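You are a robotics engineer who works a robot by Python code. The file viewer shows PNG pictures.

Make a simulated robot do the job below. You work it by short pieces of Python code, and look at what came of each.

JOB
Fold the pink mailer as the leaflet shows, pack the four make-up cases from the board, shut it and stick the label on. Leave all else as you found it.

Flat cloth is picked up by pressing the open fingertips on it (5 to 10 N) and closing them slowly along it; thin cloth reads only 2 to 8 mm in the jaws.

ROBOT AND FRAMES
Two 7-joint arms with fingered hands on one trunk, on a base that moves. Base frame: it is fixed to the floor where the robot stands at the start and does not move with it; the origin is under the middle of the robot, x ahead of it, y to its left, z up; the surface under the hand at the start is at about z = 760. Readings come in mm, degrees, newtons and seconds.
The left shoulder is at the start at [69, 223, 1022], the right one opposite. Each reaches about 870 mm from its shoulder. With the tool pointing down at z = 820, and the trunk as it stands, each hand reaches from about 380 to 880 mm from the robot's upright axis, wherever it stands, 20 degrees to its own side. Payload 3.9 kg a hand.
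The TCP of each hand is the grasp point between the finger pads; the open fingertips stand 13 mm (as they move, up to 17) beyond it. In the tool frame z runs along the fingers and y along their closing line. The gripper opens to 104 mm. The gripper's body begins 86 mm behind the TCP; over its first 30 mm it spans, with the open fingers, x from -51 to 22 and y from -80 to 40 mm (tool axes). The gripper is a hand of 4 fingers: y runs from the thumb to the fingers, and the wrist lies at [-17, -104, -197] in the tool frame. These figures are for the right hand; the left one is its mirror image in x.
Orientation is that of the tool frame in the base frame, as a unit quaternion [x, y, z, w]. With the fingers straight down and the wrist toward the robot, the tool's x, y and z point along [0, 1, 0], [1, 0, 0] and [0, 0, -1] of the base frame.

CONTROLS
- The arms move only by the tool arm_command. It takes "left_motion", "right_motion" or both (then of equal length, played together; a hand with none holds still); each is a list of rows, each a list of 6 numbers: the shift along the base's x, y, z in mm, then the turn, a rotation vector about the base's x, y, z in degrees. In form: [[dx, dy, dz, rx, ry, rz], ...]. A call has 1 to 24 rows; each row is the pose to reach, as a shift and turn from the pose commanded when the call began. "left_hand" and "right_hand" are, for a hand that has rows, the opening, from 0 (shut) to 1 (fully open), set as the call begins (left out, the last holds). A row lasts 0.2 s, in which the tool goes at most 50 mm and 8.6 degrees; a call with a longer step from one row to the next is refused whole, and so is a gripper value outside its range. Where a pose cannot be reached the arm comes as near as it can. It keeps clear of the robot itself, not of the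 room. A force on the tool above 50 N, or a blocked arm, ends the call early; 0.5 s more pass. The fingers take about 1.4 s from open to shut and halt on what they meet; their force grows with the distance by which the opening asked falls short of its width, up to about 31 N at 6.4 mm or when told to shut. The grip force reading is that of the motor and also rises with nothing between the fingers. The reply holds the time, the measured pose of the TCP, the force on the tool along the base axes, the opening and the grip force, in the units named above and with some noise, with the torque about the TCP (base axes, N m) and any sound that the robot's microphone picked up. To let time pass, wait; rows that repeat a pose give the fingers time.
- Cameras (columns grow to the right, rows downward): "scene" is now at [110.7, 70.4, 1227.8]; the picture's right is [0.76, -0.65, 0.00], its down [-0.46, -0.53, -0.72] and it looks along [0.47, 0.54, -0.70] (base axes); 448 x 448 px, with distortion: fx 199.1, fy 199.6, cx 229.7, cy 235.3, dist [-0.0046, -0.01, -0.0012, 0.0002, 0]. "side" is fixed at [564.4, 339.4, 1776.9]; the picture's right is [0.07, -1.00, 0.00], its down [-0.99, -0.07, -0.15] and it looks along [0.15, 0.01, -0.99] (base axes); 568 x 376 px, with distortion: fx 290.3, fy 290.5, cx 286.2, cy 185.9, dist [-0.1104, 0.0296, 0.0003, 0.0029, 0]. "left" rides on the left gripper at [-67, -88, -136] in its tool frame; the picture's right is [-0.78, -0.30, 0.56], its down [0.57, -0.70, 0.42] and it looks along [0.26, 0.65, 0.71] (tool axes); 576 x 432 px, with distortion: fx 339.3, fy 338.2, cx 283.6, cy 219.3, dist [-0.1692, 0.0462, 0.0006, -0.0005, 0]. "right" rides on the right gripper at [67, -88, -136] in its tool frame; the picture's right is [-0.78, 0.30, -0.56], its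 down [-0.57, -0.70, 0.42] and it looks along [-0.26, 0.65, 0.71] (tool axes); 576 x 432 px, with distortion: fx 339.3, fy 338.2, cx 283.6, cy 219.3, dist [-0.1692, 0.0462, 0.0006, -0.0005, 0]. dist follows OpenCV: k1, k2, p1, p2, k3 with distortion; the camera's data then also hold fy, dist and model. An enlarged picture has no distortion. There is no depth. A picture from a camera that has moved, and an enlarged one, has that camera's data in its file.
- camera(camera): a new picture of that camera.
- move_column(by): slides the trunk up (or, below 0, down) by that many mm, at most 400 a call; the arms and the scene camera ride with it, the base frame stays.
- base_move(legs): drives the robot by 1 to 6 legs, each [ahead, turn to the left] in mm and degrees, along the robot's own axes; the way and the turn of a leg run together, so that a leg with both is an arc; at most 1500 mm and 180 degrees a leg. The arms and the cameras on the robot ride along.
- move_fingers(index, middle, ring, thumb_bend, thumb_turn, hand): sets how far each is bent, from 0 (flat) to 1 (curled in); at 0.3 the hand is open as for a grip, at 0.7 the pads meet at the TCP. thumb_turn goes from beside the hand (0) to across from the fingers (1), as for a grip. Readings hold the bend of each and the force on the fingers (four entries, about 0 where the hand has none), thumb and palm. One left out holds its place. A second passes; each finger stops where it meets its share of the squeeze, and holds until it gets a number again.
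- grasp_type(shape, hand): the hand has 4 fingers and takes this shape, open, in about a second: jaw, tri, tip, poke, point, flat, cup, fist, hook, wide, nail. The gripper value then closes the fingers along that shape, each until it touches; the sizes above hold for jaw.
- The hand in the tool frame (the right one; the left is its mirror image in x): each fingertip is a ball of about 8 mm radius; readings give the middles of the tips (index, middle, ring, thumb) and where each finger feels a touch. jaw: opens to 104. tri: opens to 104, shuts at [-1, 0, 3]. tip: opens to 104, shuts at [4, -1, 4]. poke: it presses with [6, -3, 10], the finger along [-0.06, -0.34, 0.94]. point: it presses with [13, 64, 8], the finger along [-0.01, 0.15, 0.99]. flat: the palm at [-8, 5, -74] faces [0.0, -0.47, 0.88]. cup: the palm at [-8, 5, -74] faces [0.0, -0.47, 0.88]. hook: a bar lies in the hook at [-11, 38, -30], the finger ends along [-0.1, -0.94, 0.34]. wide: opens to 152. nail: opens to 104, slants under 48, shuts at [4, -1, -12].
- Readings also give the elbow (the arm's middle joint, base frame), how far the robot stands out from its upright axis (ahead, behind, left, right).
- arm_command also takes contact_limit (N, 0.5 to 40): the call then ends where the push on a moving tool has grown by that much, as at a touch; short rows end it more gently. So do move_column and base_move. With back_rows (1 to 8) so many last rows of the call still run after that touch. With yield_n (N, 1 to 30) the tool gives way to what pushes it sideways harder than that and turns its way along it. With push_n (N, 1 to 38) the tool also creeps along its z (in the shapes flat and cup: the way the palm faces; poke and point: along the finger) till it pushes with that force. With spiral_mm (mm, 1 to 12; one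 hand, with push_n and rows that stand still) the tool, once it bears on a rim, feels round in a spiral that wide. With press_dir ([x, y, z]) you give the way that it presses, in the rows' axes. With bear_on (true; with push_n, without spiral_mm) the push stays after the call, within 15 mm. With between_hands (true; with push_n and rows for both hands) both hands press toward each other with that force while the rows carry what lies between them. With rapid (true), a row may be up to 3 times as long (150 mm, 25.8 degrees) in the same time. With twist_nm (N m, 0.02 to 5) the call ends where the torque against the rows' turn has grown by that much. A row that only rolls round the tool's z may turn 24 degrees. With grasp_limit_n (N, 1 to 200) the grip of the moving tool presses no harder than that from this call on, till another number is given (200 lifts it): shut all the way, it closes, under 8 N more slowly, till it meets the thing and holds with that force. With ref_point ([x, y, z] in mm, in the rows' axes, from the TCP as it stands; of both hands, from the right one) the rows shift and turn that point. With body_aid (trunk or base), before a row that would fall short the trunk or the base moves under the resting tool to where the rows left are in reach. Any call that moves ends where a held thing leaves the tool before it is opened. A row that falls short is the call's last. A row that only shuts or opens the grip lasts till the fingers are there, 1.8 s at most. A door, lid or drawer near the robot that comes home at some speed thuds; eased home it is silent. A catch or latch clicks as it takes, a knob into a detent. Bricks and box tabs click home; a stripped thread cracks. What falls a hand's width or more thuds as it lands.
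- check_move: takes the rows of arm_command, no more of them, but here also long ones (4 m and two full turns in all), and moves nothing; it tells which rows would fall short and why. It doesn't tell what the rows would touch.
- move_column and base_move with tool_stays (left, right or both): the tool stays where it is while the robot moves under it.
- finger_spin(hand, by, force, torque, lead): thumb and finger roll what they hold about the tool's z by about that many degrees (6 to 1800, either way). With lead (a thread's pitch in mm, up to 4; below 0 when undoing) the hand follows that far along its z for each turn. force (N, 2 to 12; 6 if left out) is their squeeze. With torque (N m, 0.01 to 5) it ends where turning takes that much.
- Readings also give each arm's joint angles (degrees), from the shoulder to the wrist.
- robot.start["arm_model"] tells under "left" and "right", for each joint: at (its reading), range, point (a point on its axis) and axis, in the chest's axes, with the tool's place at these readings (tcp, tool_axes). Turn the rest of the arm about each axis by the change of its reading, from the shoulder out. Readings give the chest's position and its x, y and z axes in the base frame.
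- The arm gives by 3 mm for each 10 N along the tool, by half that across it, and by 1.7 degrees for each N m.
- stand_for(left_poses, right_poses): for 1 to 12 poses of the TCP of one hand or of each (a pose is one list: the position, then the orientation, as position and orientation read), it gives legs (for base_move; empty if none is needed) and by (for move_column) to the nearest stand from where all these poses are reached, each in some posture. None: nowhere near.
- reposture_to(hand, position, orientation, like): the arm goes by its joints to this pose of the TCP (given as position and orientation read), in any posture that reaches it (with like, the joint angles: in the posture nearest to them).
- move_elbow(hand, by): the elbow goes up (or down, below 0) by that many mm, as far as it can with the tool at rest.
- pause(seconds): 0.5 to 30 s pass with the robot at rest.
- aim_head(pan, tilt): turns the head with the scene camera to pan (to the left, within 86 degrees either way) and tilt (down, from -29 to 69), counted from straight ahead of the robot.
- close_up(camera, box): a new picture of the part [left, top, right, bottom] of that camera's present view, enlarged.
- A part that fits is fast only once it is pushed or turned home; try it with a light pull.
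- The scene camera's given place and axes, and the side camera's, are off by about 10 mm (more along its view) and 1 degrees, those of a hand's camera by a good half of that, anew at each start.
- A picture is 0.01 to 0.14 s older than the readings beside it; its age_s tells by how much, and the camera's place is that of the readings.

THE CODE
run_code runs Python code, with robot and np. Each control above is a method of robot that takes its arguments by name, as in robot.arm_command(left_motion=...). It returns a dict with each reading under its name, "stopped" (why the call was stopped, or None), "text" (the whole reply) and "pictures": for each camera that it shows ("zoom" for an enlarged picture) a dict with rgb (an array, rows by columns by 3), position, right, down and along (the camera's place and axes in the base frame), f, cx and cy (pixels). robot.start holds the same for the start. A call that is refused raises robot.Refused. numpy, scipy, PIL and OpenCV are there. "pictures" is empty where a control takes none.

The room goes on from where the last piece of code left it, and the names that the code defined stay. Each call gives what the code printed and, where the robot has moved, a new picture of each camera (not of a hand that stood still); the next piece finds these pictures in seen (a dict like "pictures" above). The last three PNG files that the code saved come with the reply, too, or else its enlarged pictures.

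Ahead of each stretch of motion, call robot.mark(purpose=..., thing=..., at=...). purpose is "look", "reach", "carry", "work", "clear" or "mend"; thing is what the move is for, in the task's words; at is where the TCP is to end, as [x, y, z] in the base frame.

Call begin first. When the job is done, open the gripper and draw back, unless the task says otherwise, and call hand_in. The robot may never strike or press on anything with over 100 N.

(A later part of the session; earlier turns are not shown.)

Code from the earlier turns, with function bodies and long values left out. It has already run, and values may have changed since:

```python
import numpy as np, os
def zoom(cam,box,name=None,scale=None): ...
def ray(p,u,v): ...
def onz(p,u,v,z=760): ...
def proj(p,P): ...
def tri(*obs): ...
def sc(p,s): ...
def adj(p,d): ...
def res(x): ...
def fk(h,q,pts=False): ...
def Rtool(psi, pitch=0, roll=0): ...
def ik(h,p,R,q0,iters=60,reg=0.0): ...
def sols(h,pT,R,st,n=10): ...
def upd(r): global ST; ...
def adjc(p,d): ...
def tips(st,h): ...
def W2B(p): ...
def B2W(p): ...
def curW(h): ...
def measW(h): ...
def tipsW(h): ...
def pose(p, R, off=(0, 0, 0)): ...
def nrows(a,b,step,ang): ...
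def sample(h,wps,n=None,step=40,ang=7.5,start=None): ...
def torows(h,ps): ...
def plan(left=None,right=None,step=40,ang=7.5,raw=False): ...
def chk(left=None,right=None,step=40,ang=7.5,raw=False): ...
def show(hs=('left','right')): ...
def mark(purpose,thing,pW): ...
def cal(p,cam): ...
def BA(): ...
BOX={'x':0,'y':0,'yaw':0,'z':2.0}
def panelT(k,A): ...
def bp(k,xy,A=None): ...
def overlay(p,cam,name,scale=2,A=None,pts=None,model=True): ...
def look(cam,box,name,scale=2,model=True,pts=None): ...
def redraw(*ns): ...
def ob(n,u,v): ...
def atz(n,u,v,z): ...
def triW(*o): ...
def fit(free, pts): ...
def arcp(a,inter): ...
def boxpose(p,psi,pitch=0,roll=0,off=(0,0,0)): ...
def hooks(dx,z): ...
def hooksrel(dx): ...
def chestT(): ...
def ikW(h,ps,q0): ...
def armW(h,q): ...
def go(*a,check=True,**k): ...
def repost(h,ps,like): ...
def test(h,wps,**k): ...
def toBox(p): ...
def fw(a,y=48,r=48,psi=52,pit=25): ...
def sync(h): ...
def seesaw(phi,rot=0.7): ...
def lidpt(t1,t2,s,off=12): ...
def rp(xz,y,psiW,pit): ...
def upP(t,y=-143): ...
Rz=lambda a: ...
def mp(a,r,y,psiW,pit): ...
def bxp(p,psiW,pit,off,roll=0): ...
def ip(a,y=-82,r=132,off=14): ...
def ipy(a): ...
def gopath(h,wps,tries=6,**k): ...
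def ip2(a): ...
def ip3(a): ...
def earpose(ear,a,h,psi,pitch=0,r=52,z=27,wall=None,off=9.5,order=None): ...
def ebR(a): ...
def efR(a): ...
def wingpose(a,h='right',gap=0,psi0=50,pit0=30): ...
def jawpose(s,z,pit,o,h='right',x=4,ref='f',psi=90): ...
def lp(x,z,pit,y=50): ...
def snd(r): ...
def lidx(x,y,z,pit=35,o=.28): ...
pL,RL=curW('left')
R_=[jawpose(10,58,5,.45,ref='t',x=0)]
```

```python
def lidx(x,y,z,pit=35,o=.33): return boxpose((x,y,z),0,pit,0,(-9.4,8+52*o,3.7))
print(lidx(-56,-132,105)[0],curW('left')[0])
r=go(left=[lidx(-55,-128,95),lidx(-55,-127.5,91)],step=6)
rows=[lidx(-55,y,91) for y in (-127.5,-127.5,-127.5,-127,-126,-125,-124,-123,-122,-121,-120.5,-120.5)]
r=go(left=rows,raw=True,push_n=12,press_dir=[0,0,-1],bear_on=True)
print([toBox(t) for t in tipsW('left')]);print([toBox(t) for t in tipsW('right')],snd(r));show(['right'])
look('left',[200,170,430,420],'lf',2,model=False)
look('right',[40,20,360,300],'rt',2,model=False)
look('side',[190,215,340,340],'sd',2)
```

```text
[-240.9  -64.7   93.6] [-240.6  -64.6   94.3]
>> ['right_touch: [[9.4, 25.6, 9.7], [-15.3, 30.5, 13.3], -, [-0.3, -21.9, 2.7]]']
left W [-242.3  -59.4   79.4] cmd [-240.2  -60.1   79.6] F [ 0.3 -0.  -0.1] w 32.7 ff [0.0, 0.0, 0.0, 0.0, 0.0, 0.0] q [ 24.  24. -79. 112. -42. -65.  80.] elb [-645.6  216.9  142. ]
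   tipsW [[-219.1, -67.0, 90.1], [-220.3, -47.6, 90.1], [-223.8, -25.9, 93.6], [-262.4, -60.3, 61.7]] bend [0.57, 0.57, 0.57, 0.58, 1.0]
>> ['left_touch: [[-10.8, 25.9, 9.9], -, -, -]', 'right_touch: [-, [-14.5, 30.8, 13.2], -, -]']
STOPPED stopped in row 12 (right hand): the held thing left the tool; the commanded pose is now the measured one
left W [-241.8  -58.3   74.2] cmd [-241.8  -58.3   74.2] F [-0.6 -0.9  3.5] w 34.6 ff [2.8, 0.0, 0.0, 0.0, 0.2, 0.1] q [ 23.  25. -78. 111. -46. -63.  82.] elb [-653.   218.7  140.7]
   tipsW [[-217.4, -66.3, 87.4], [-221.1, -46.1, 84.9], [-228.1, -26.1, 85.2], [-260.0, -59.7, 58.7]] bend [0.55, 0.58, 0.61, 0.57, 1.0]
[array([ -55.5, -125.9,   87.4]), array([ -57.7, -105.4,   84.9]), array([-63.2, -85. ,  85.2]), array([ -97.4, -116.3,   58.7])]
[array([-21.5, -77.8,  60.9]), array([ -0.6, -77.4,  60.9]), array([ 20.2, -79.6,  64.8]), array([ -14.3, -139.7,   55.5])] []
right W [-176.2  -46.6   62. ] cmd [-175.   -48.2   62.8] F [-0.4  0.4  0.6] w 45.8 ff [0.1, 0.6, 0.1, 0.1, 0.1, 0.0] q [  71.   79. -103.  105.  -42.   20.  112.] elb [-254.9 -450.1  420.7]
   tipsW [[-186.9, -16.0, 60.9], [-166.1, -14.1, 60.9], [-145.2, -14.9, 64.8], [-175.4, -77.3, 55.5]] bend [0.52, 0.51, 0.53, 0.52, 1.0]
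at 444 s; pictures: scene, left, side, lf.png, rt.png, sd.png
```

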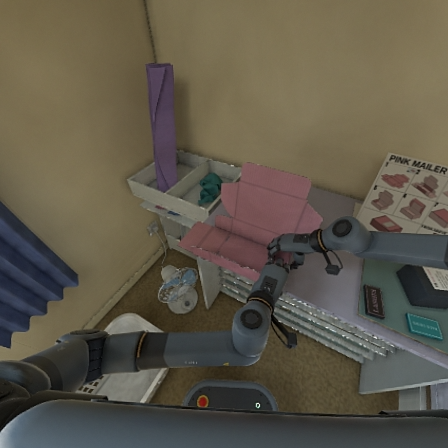

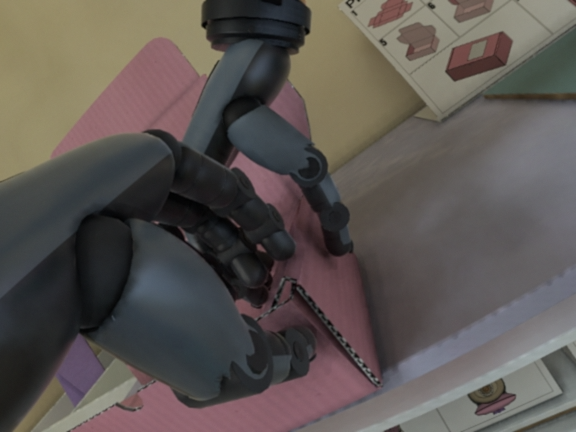

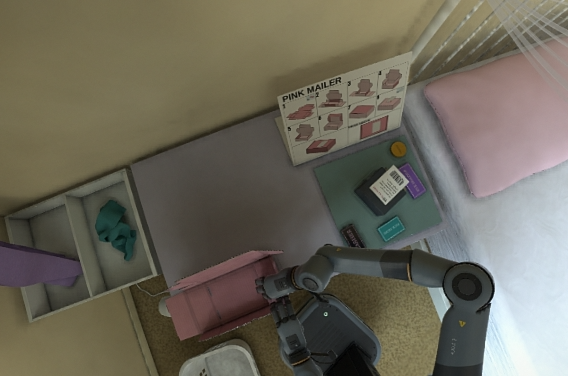

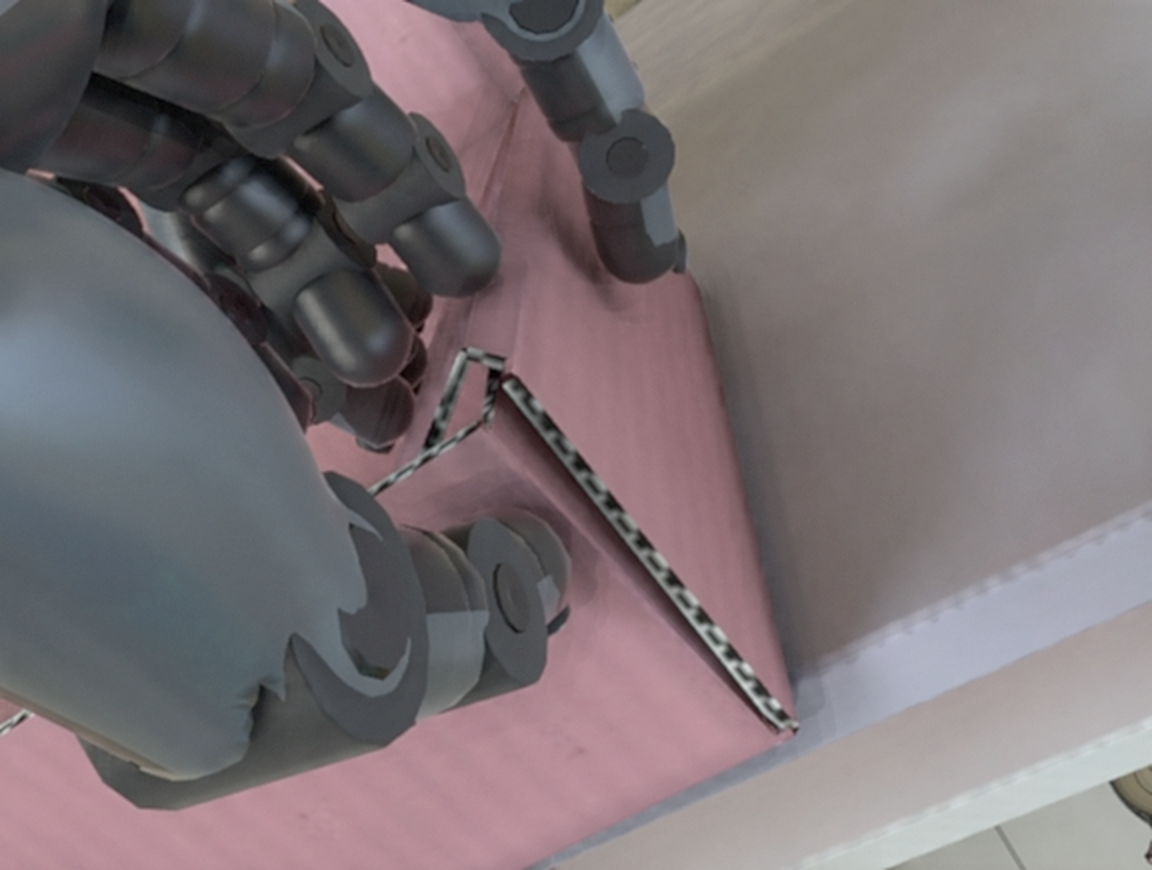

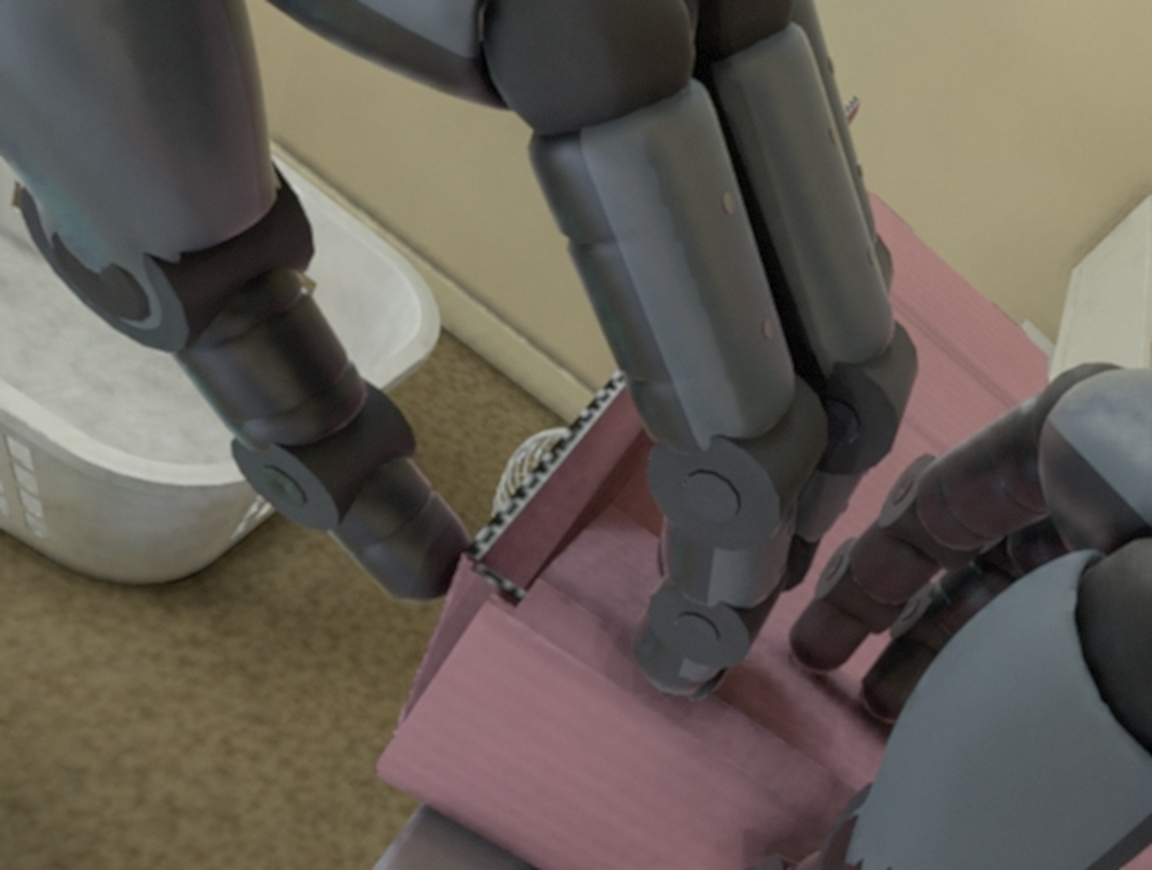

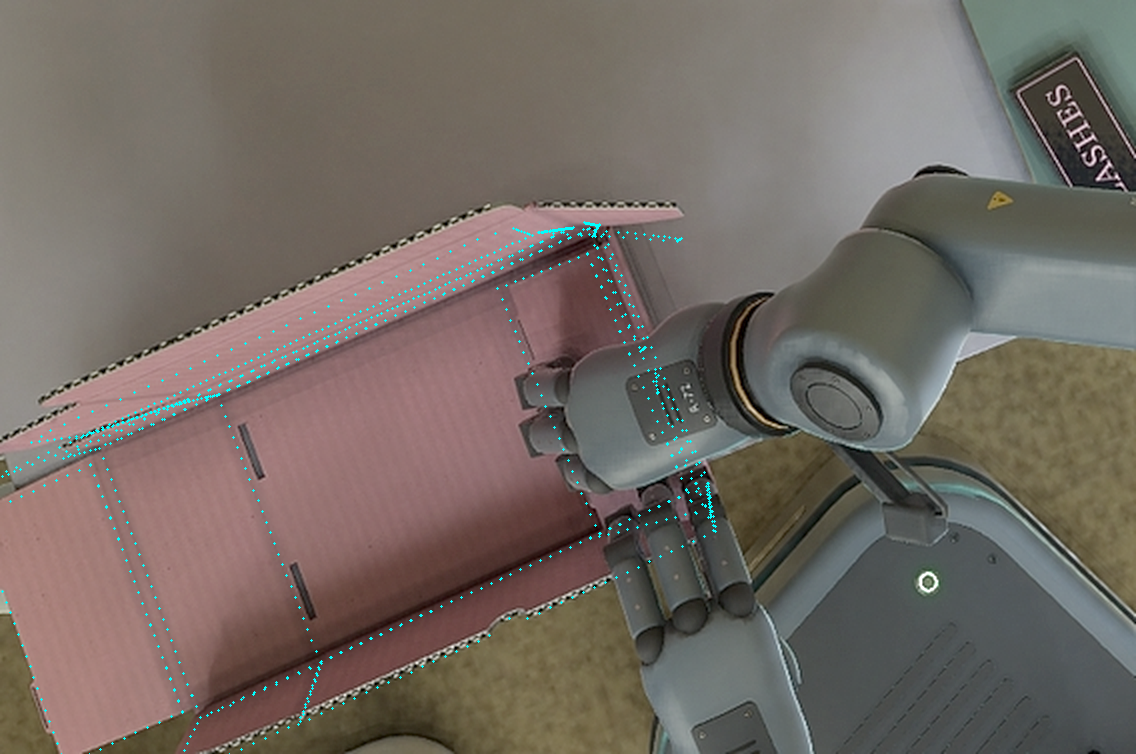

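```python
look('side',[255,248,295,275],'sd',2,model=False)
look('right',[340,290,470,400],'rt',2,model=False)
look('scene',[170,170,330,330],'sc',2.3)
```

```text
at 444 s; pictures: sd.png, rt.png, sc.png
```

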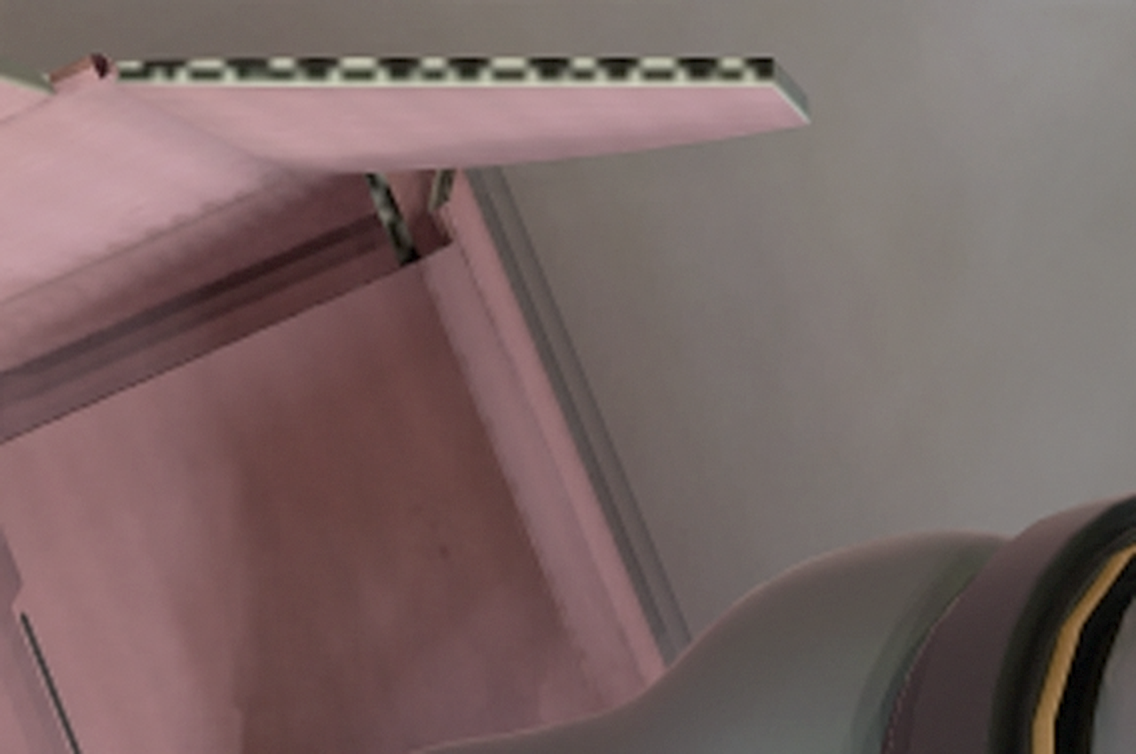

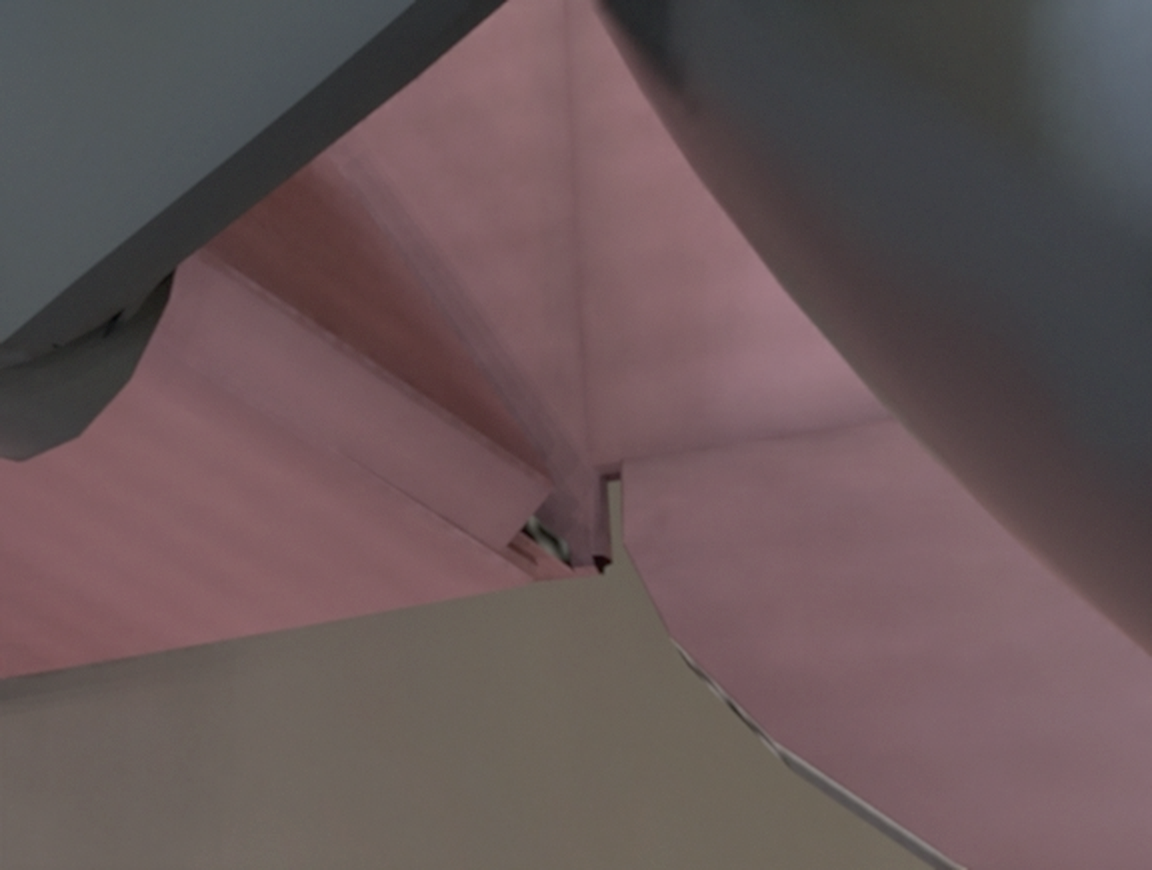

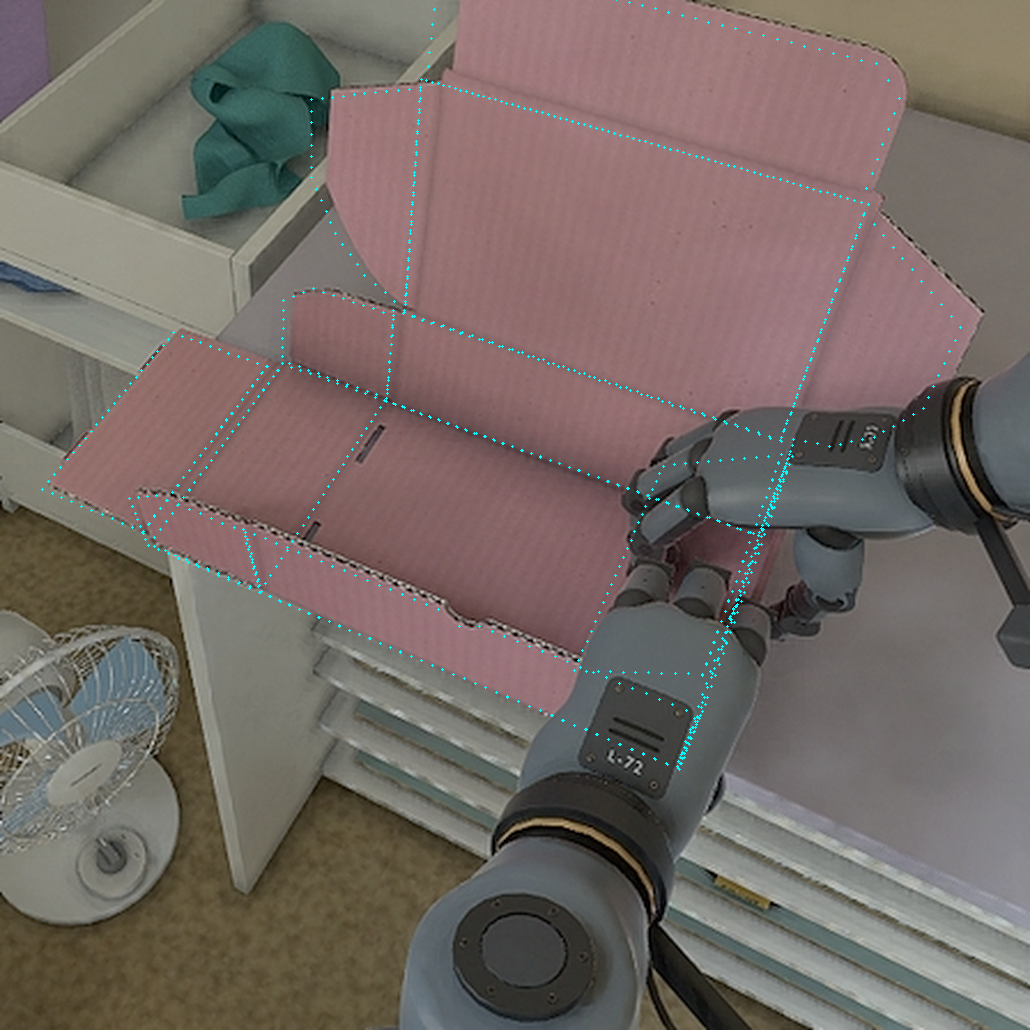

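```python
pL,RL=curW('left')
ey=Rz(BOX['yaw'])@np.array([0,1.,0])
rows=[(pL+ey*d,RL) for d in (0,0,0,.5,1,1.5,2,2.5,3,3.5,4,4,4,4,4,4)]
r=go(left=rows,raw=True,push_n=16,press_dir=[0,0,-1],bear_on=True)
print([toBox(t) for t in tipsW('left')]);print([toBox(t) for t in tipsW('right')],snd(r));show(['right'])
look('left',[200,170,430,420],'lf',2,model=False)
look('right',[40,20,360,300],'rt',2,model=False)
look('side',[190,215,340,340],'sd',2)
```

```text
>> ['left_mean force: [1.68, -0.28, 17.52]', 'left_still pressing with: 16', 'left_touch: [[-11.0, 26.5, 12.1], -, -, [-0.1, -20.1, 7.0]]', 'right_mean force: [-0.37, 0.12, 0.33]', 'right_touch: [-, [-14.6, 29.4, 13.3], -, -]']
left W [-241.1  -53.6   74.6] cmd [-241.1  -53.6   74.6] F [ 3.5 -1.4 18. ] w 34.1 ff [17.2, 0.1, 0.0, 0.0, 0.7, 0.1] q [ 22.  25. -78. 110. -48. -61.  84.] elb [-652.5  218.9  143.9]
   tipsW [[-218.1, -60.8, 87.5], [-219.7, -41.4, 87.0], [-223.2, -20.4, 90.2], [-260.1, -56.0, 55.5]] bend [0.56, 0.57, 0.57, 0.57, 1.0]
[array([ -55.8, -120.3,   87.5]), array([ -56. , -100.9,   87. ]), array([-58. , -79.6,  90.2]), array([ -97.3, -112.6,   55.5])]
[array([-22.5, -78. ,  61.6]), array([ -1.6, -78.4,  61.6]), array([ 19.1, -79.9,  65.7]), array([ -14.8, -140.9,   56.9])] []
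right W [-177.2  -46.9   62.8] cmd [-175.   -48.2   62.8] F [ 0.1 -0.2  0.6] w 45.7 ff [0.1, 0.8, 0.1, 0.1, 0.0, 0.1] q [  71.   79. -103.  105.  -42.   20.  112.] elb [-254.9 -450.1  420.7]
   tipsW [[-187.9, -16.3, 61.6], [-167.0, -15.2, 61.6], [-146.3, -15.2, 65.7], [-175.8, -78.5, 56.9]] bend [0.52, 0.52, 0.53, 0.52, 1.0]
at 448 s; pictures: scene, left, side, lf.png, rt.png, sd.png
```

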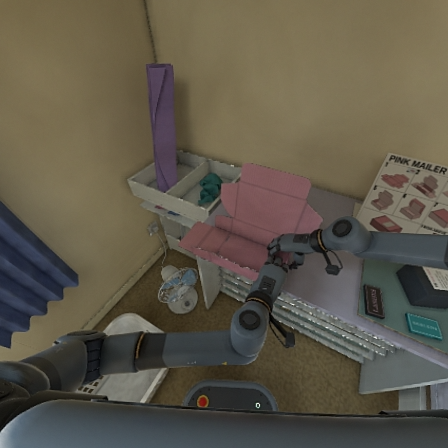

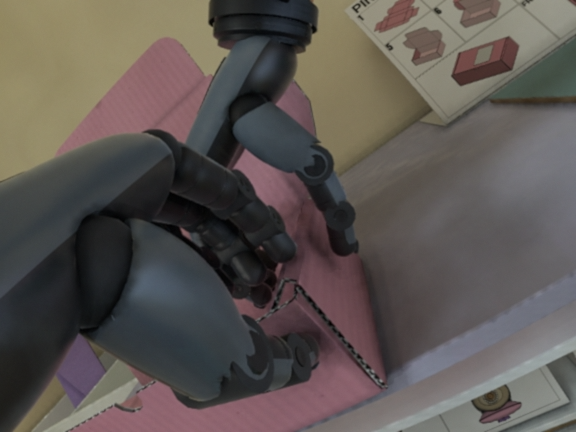

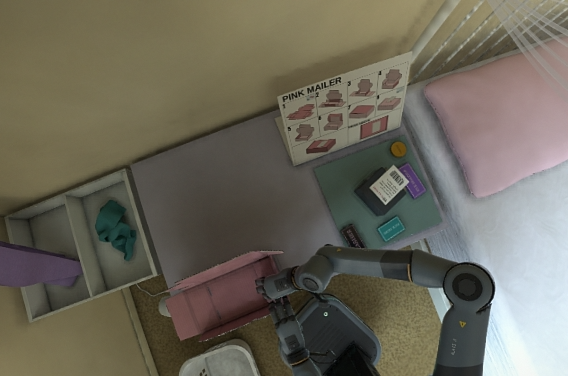

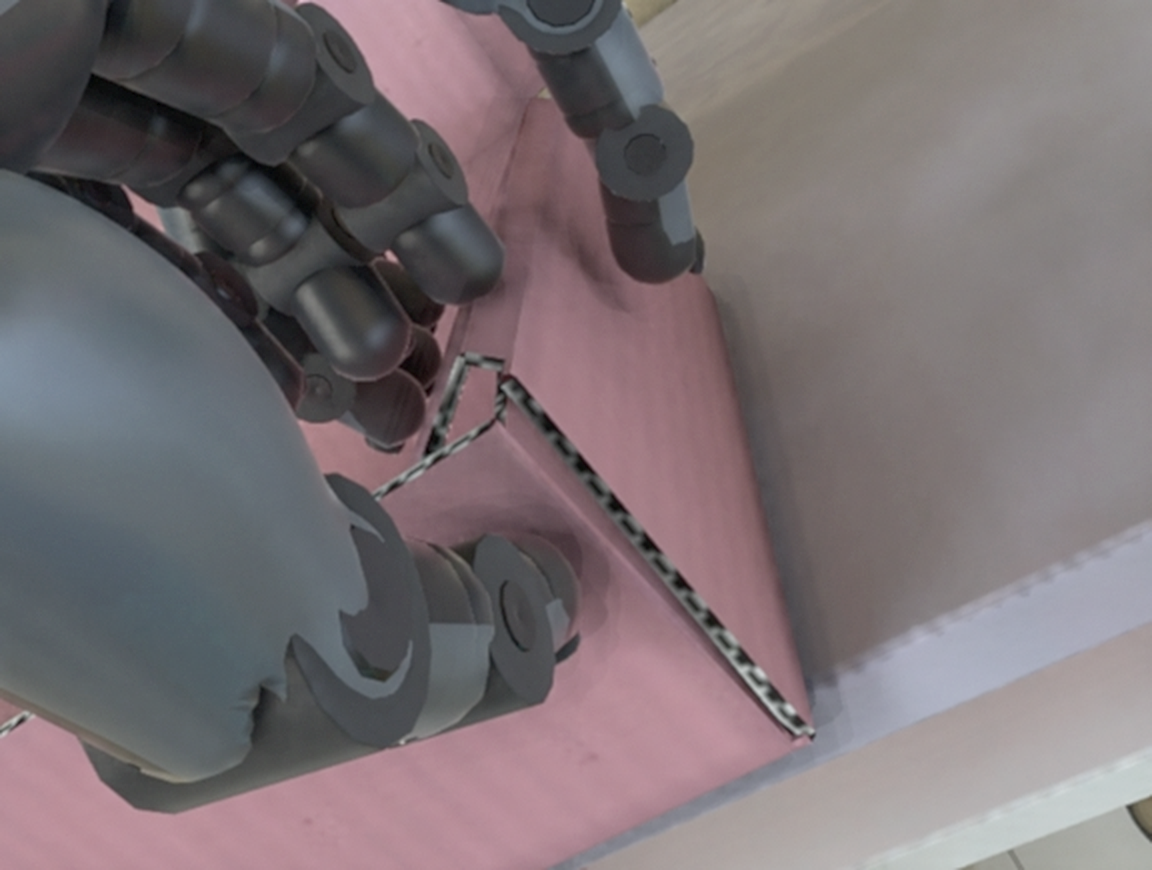

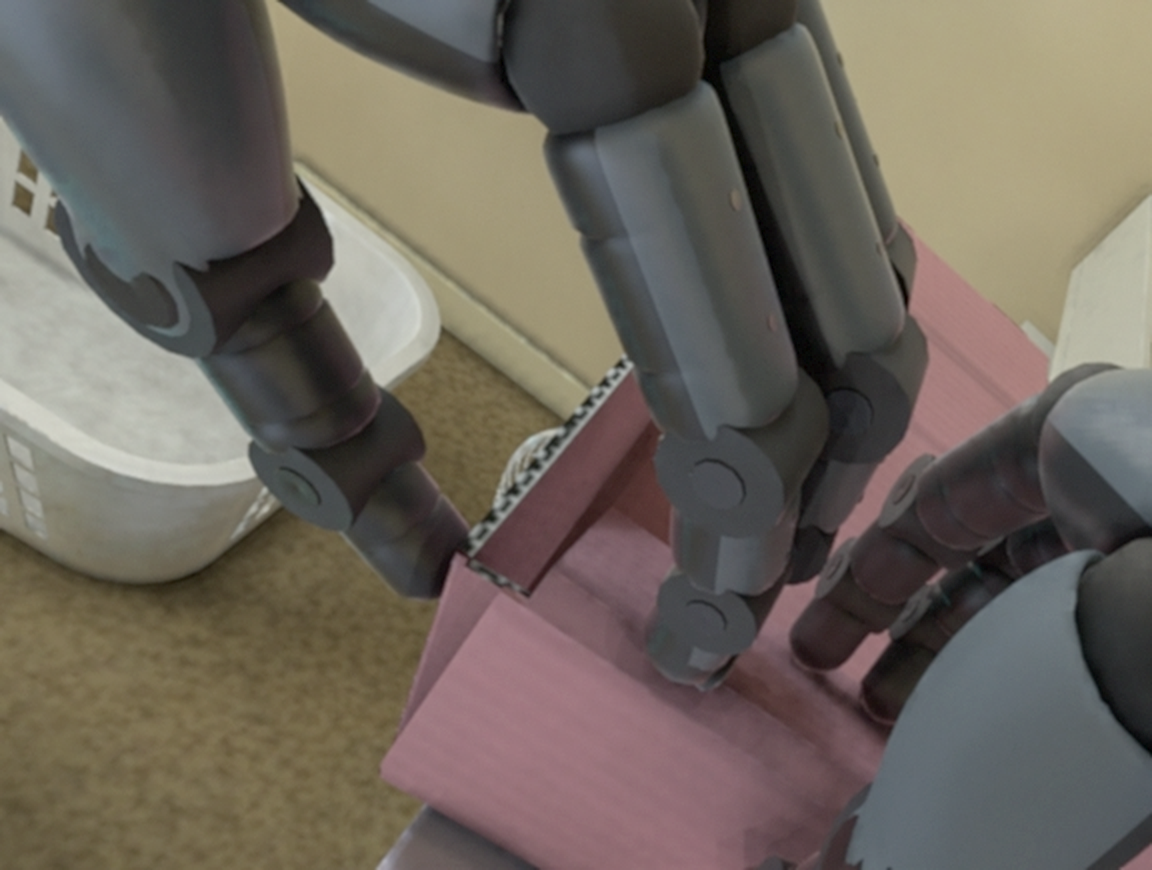

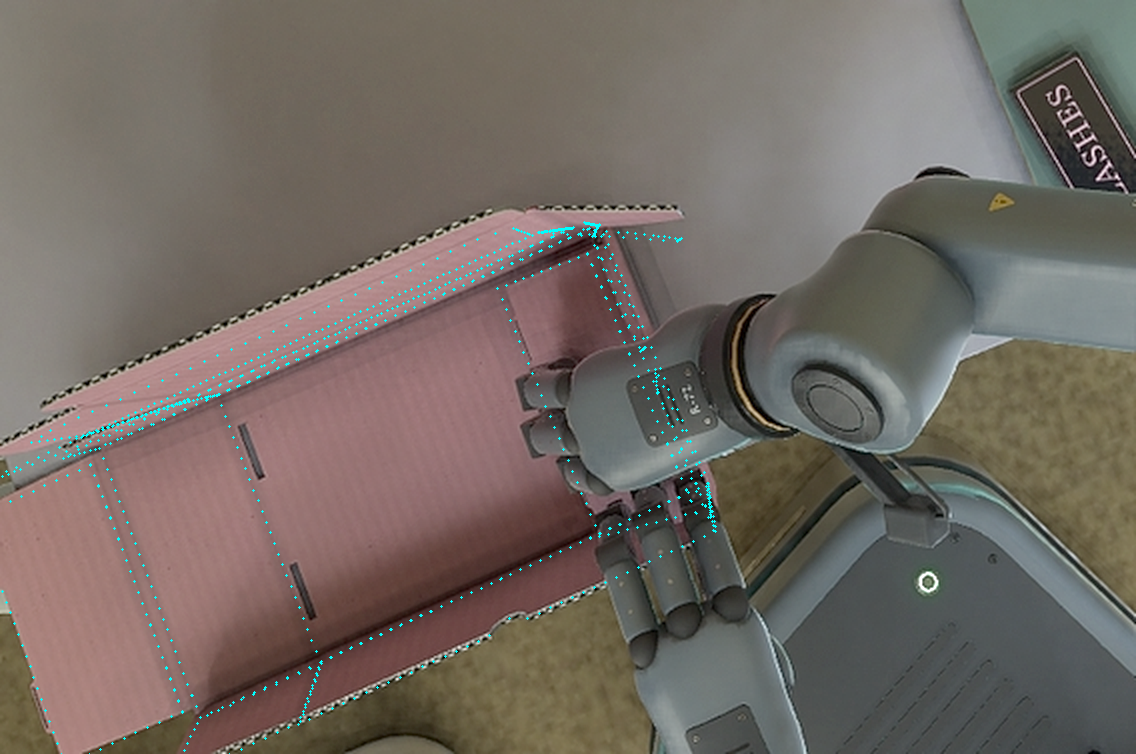

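```python
r=upd(robot.move_fingers(thumb_bend=.635,hand='left'))
show(['left']);print([toBox(t) for t in tipsW('left')],snd(r))
look('left',[200,170,430,420],'lf',2,model=False)
look('right',[40,20,360,300],'rt',2,model=False)
look('side',[190,215,340,340],'sd',2)
```

```text
left W [-240.9  -53.7   74.6] cmd [-241.1  -53.6   74.6] F [ 2.2 -0.4 17.9] w 31.2 ff [17.5, 0.0, 0.1, 0.1, 0.2, 0.0] q [ 22.  25. -78. 110. -48. -61.  84.] elb [-652.5  218.9  143.9]
   tipsW [[-217.9, -60.9, 87.5], [-219.5, -41.5, 87.0], [-223.1, -20.4, 90.2], [-254.2, -55.7, 60.3]] bend [0.56, 0.57, 0.57, 0.62, 1.0]
[array([ -55.6, -120.4,   87.5]), array([ -55.8, -100.9,   87. ]), array([-57.9, -79.7,  90.2]), array([ -91.3, -112.7,   60.3])] []
at 449 s; pictures: scene, side, lf.png, rt.png, sd.png
```

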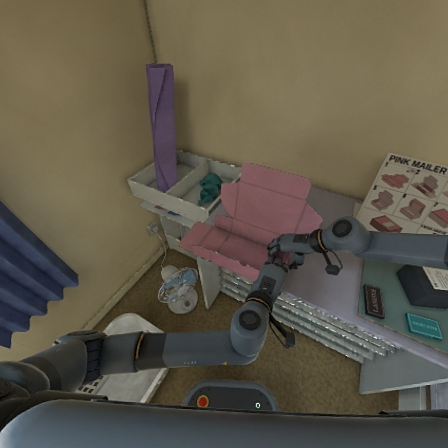

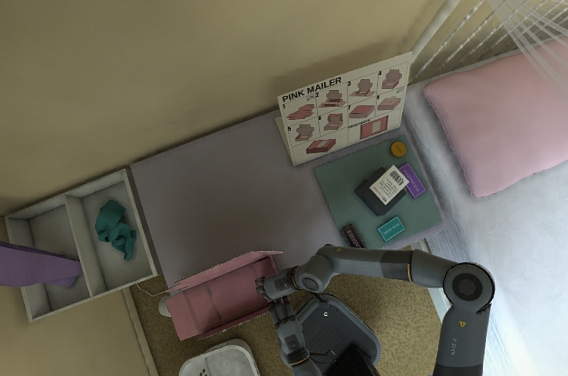

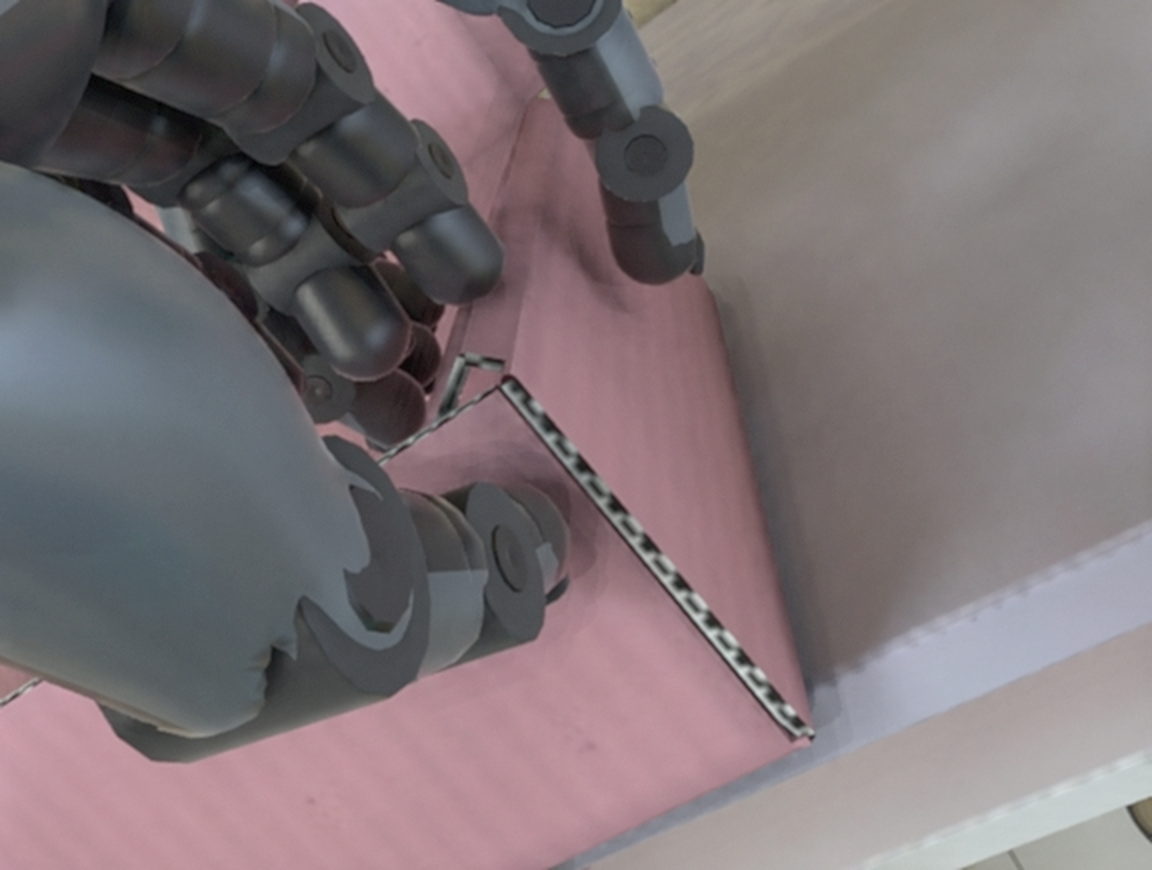

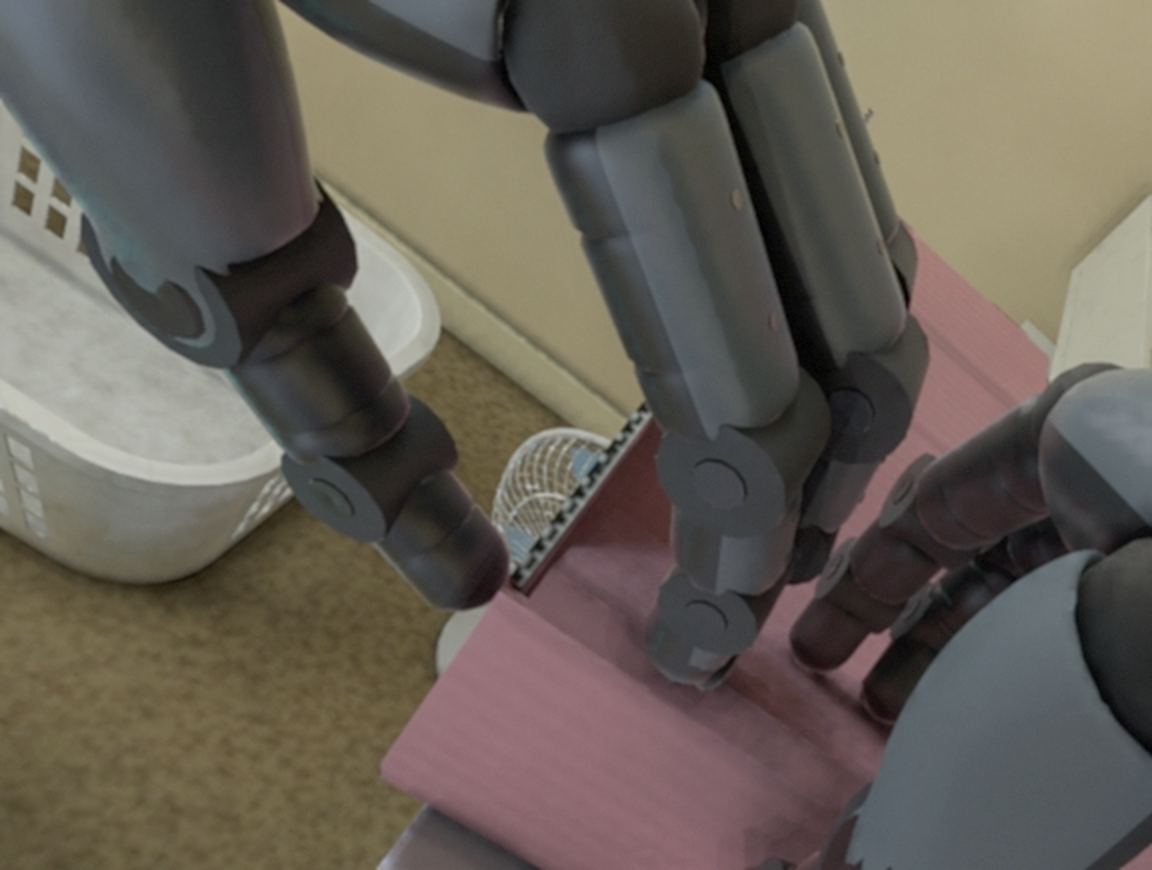

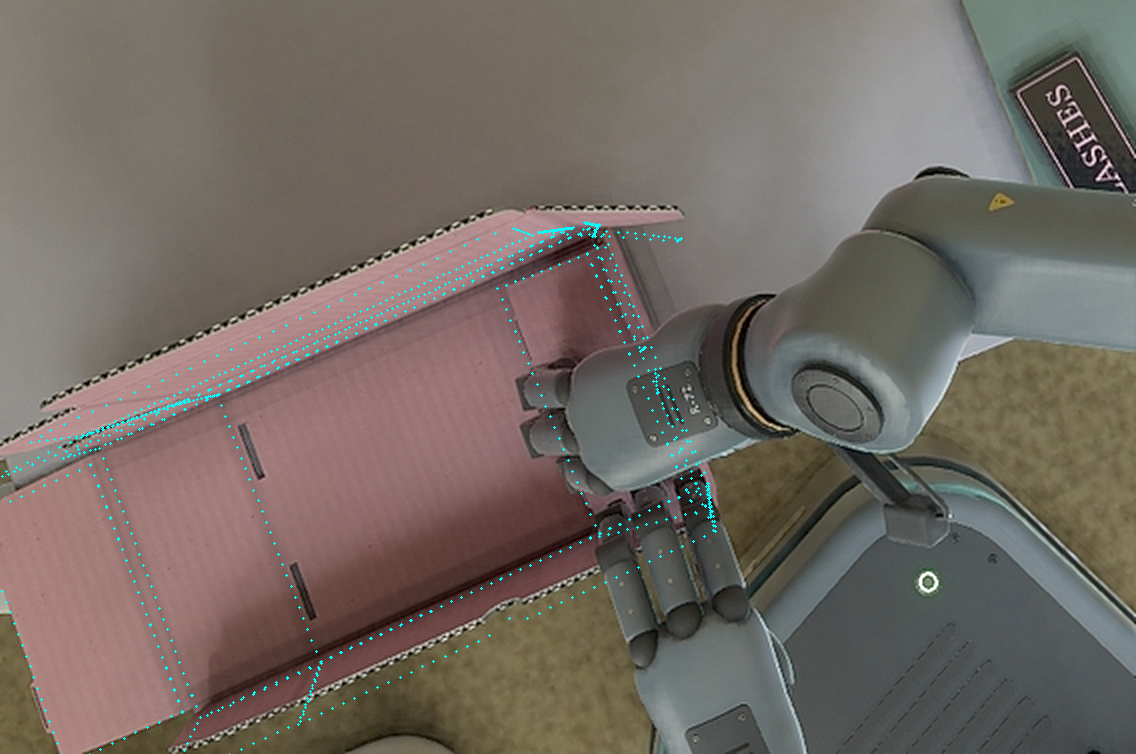

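```python
pL,RL=curW('left')
r=go(left=[(pL,RL)]*2,raw=True,push_n=16,press_dir=[0,0,-1],bear_on=True)
sync('right')
RI=(9.2,31.4,3.7)
def ridx(x,y,z,pit,psi=90,roll=0): return boxpose((x,y,z),psi,pit,roll,RI)
t=ridx(0,0,0,20,90,15);print(toBox(t[0]-t[1][:,2]*100)-toBox(t[0]))
W_=[ridx(-20,-82,84,7),ridx(-16,-92,106,12),ridx(-10,-160,108,20),ridx(10,-218,98,25,92),ridx(75,-226,76,25,96,6),ridx(116,-200,60,25,98,12),ridx(114,-140,56,25,98,15),ridx(108,-108,55,25,98,15)]
print(test('right',W_+[ridx(88,-108,55,25,98,15)]))
```

```text
>> ['left_mean force: [4.15, 0.61, 17.01]', 'left_still pressing with: 16', 'left_touch: [[-10.0, 26.7, 12.2], -, -, -]', 'right_mean force: [0.05, 0.54, 0.77]', 'right_touch: [-, [-15.2, 30.0, 12.3], -, -]']
left W [-241.1  -53.6   74.6] cmd [-241.1  -53.6   74.6] F [ 3.6 -1.  17.2] w 31.7 ff [16.7, 0.1, 0.1, 0.0, 0.0, 0.0] q [ 22.  25. -78. 110. -48. -61.  84.] elb [-655.6  219.6  147.1]
   tipsW [[-218.1, -60.9, 87.5], [-219.6, -41.5, 86.9], [-223.2, -20.4, 90.2], [-254.4, -55.6, 60.3]] bend [0.56, 0.57, 0.57, 0.62, 1.0]
[ 24.3 -34.2  90.8]
every row is in reach
at 449 s; pictures: scene, side
```

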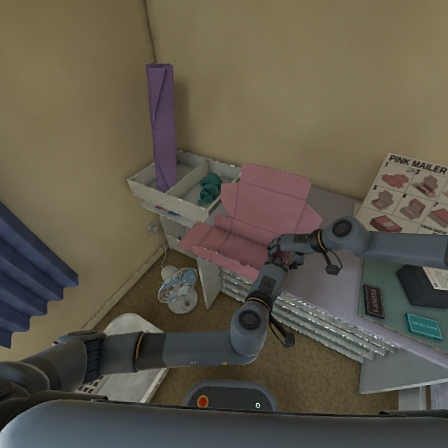

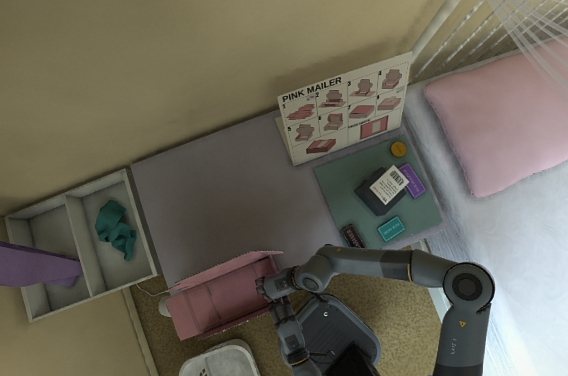

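```python
mark('mend','back wall of the mailer (push upright)',W_[-1][0])
r=gopath('right',W_,step=30)
show(['left']);print([toBox(t) for t in tipsW('right')])
look('side',[190,215,340,340],'sd',2)
look('right',None,'rt',2,model=False)
```

```text
>> ['left_still pressing with: 16', 'left_touch: [[-9.7, 27.4, 12.2], -, -, -]']
right W [-43.4 -65.3  42.8] cmd [-43.2 -65.2  43. ] F [-0.2  0.3 -0.5] w 45.6 ff [0.1, 0.0, 0.0, 0.1, 0.1, 0.0] q [ 56.  54. -88.  47.  -6.  68.  78.] elb [-237.5 -369.8  309.8]
   tipsW [[-56.3, -37.9, 54.4], [-36.5, -32.9, 48.9], [-15.7, -30.9, 47.1], [-41.5, -93.2, 27.0]] bend [0.52, 0.52, 0.53, 0.52, 1.0]
left W [-241.2  -53.6   74.7] cmd [-241.1  -53.6   74.6] F [ 3.9 -0.1 17.3] w 31.4 ff [17.1, 0.0, 0.0, 0.1, 0.1, 0.0] q [ 22.  25. -78. 110. -47. -61.  84.] elb [-655.6  219.6  147.1]
   tipsW [[-218.2, -60.8, 87.6], [-219.7, -41.4, 87.0], [-223.2, -20.4, 90.3], [-254.5, -55.6, 60.4]] bend [0.56, 0.57, 0.57, 0.62, 1.0]
[array([ 107.3, -108.8,   54.4]), array([ 127.3, -105.2,   48.9]), array([ 148.3, -104.6,   47.1]), array([ 118.2, -164.9,   27. ])]
at 452 s; pictures: scene, right, side, sd.png, rt.png
```

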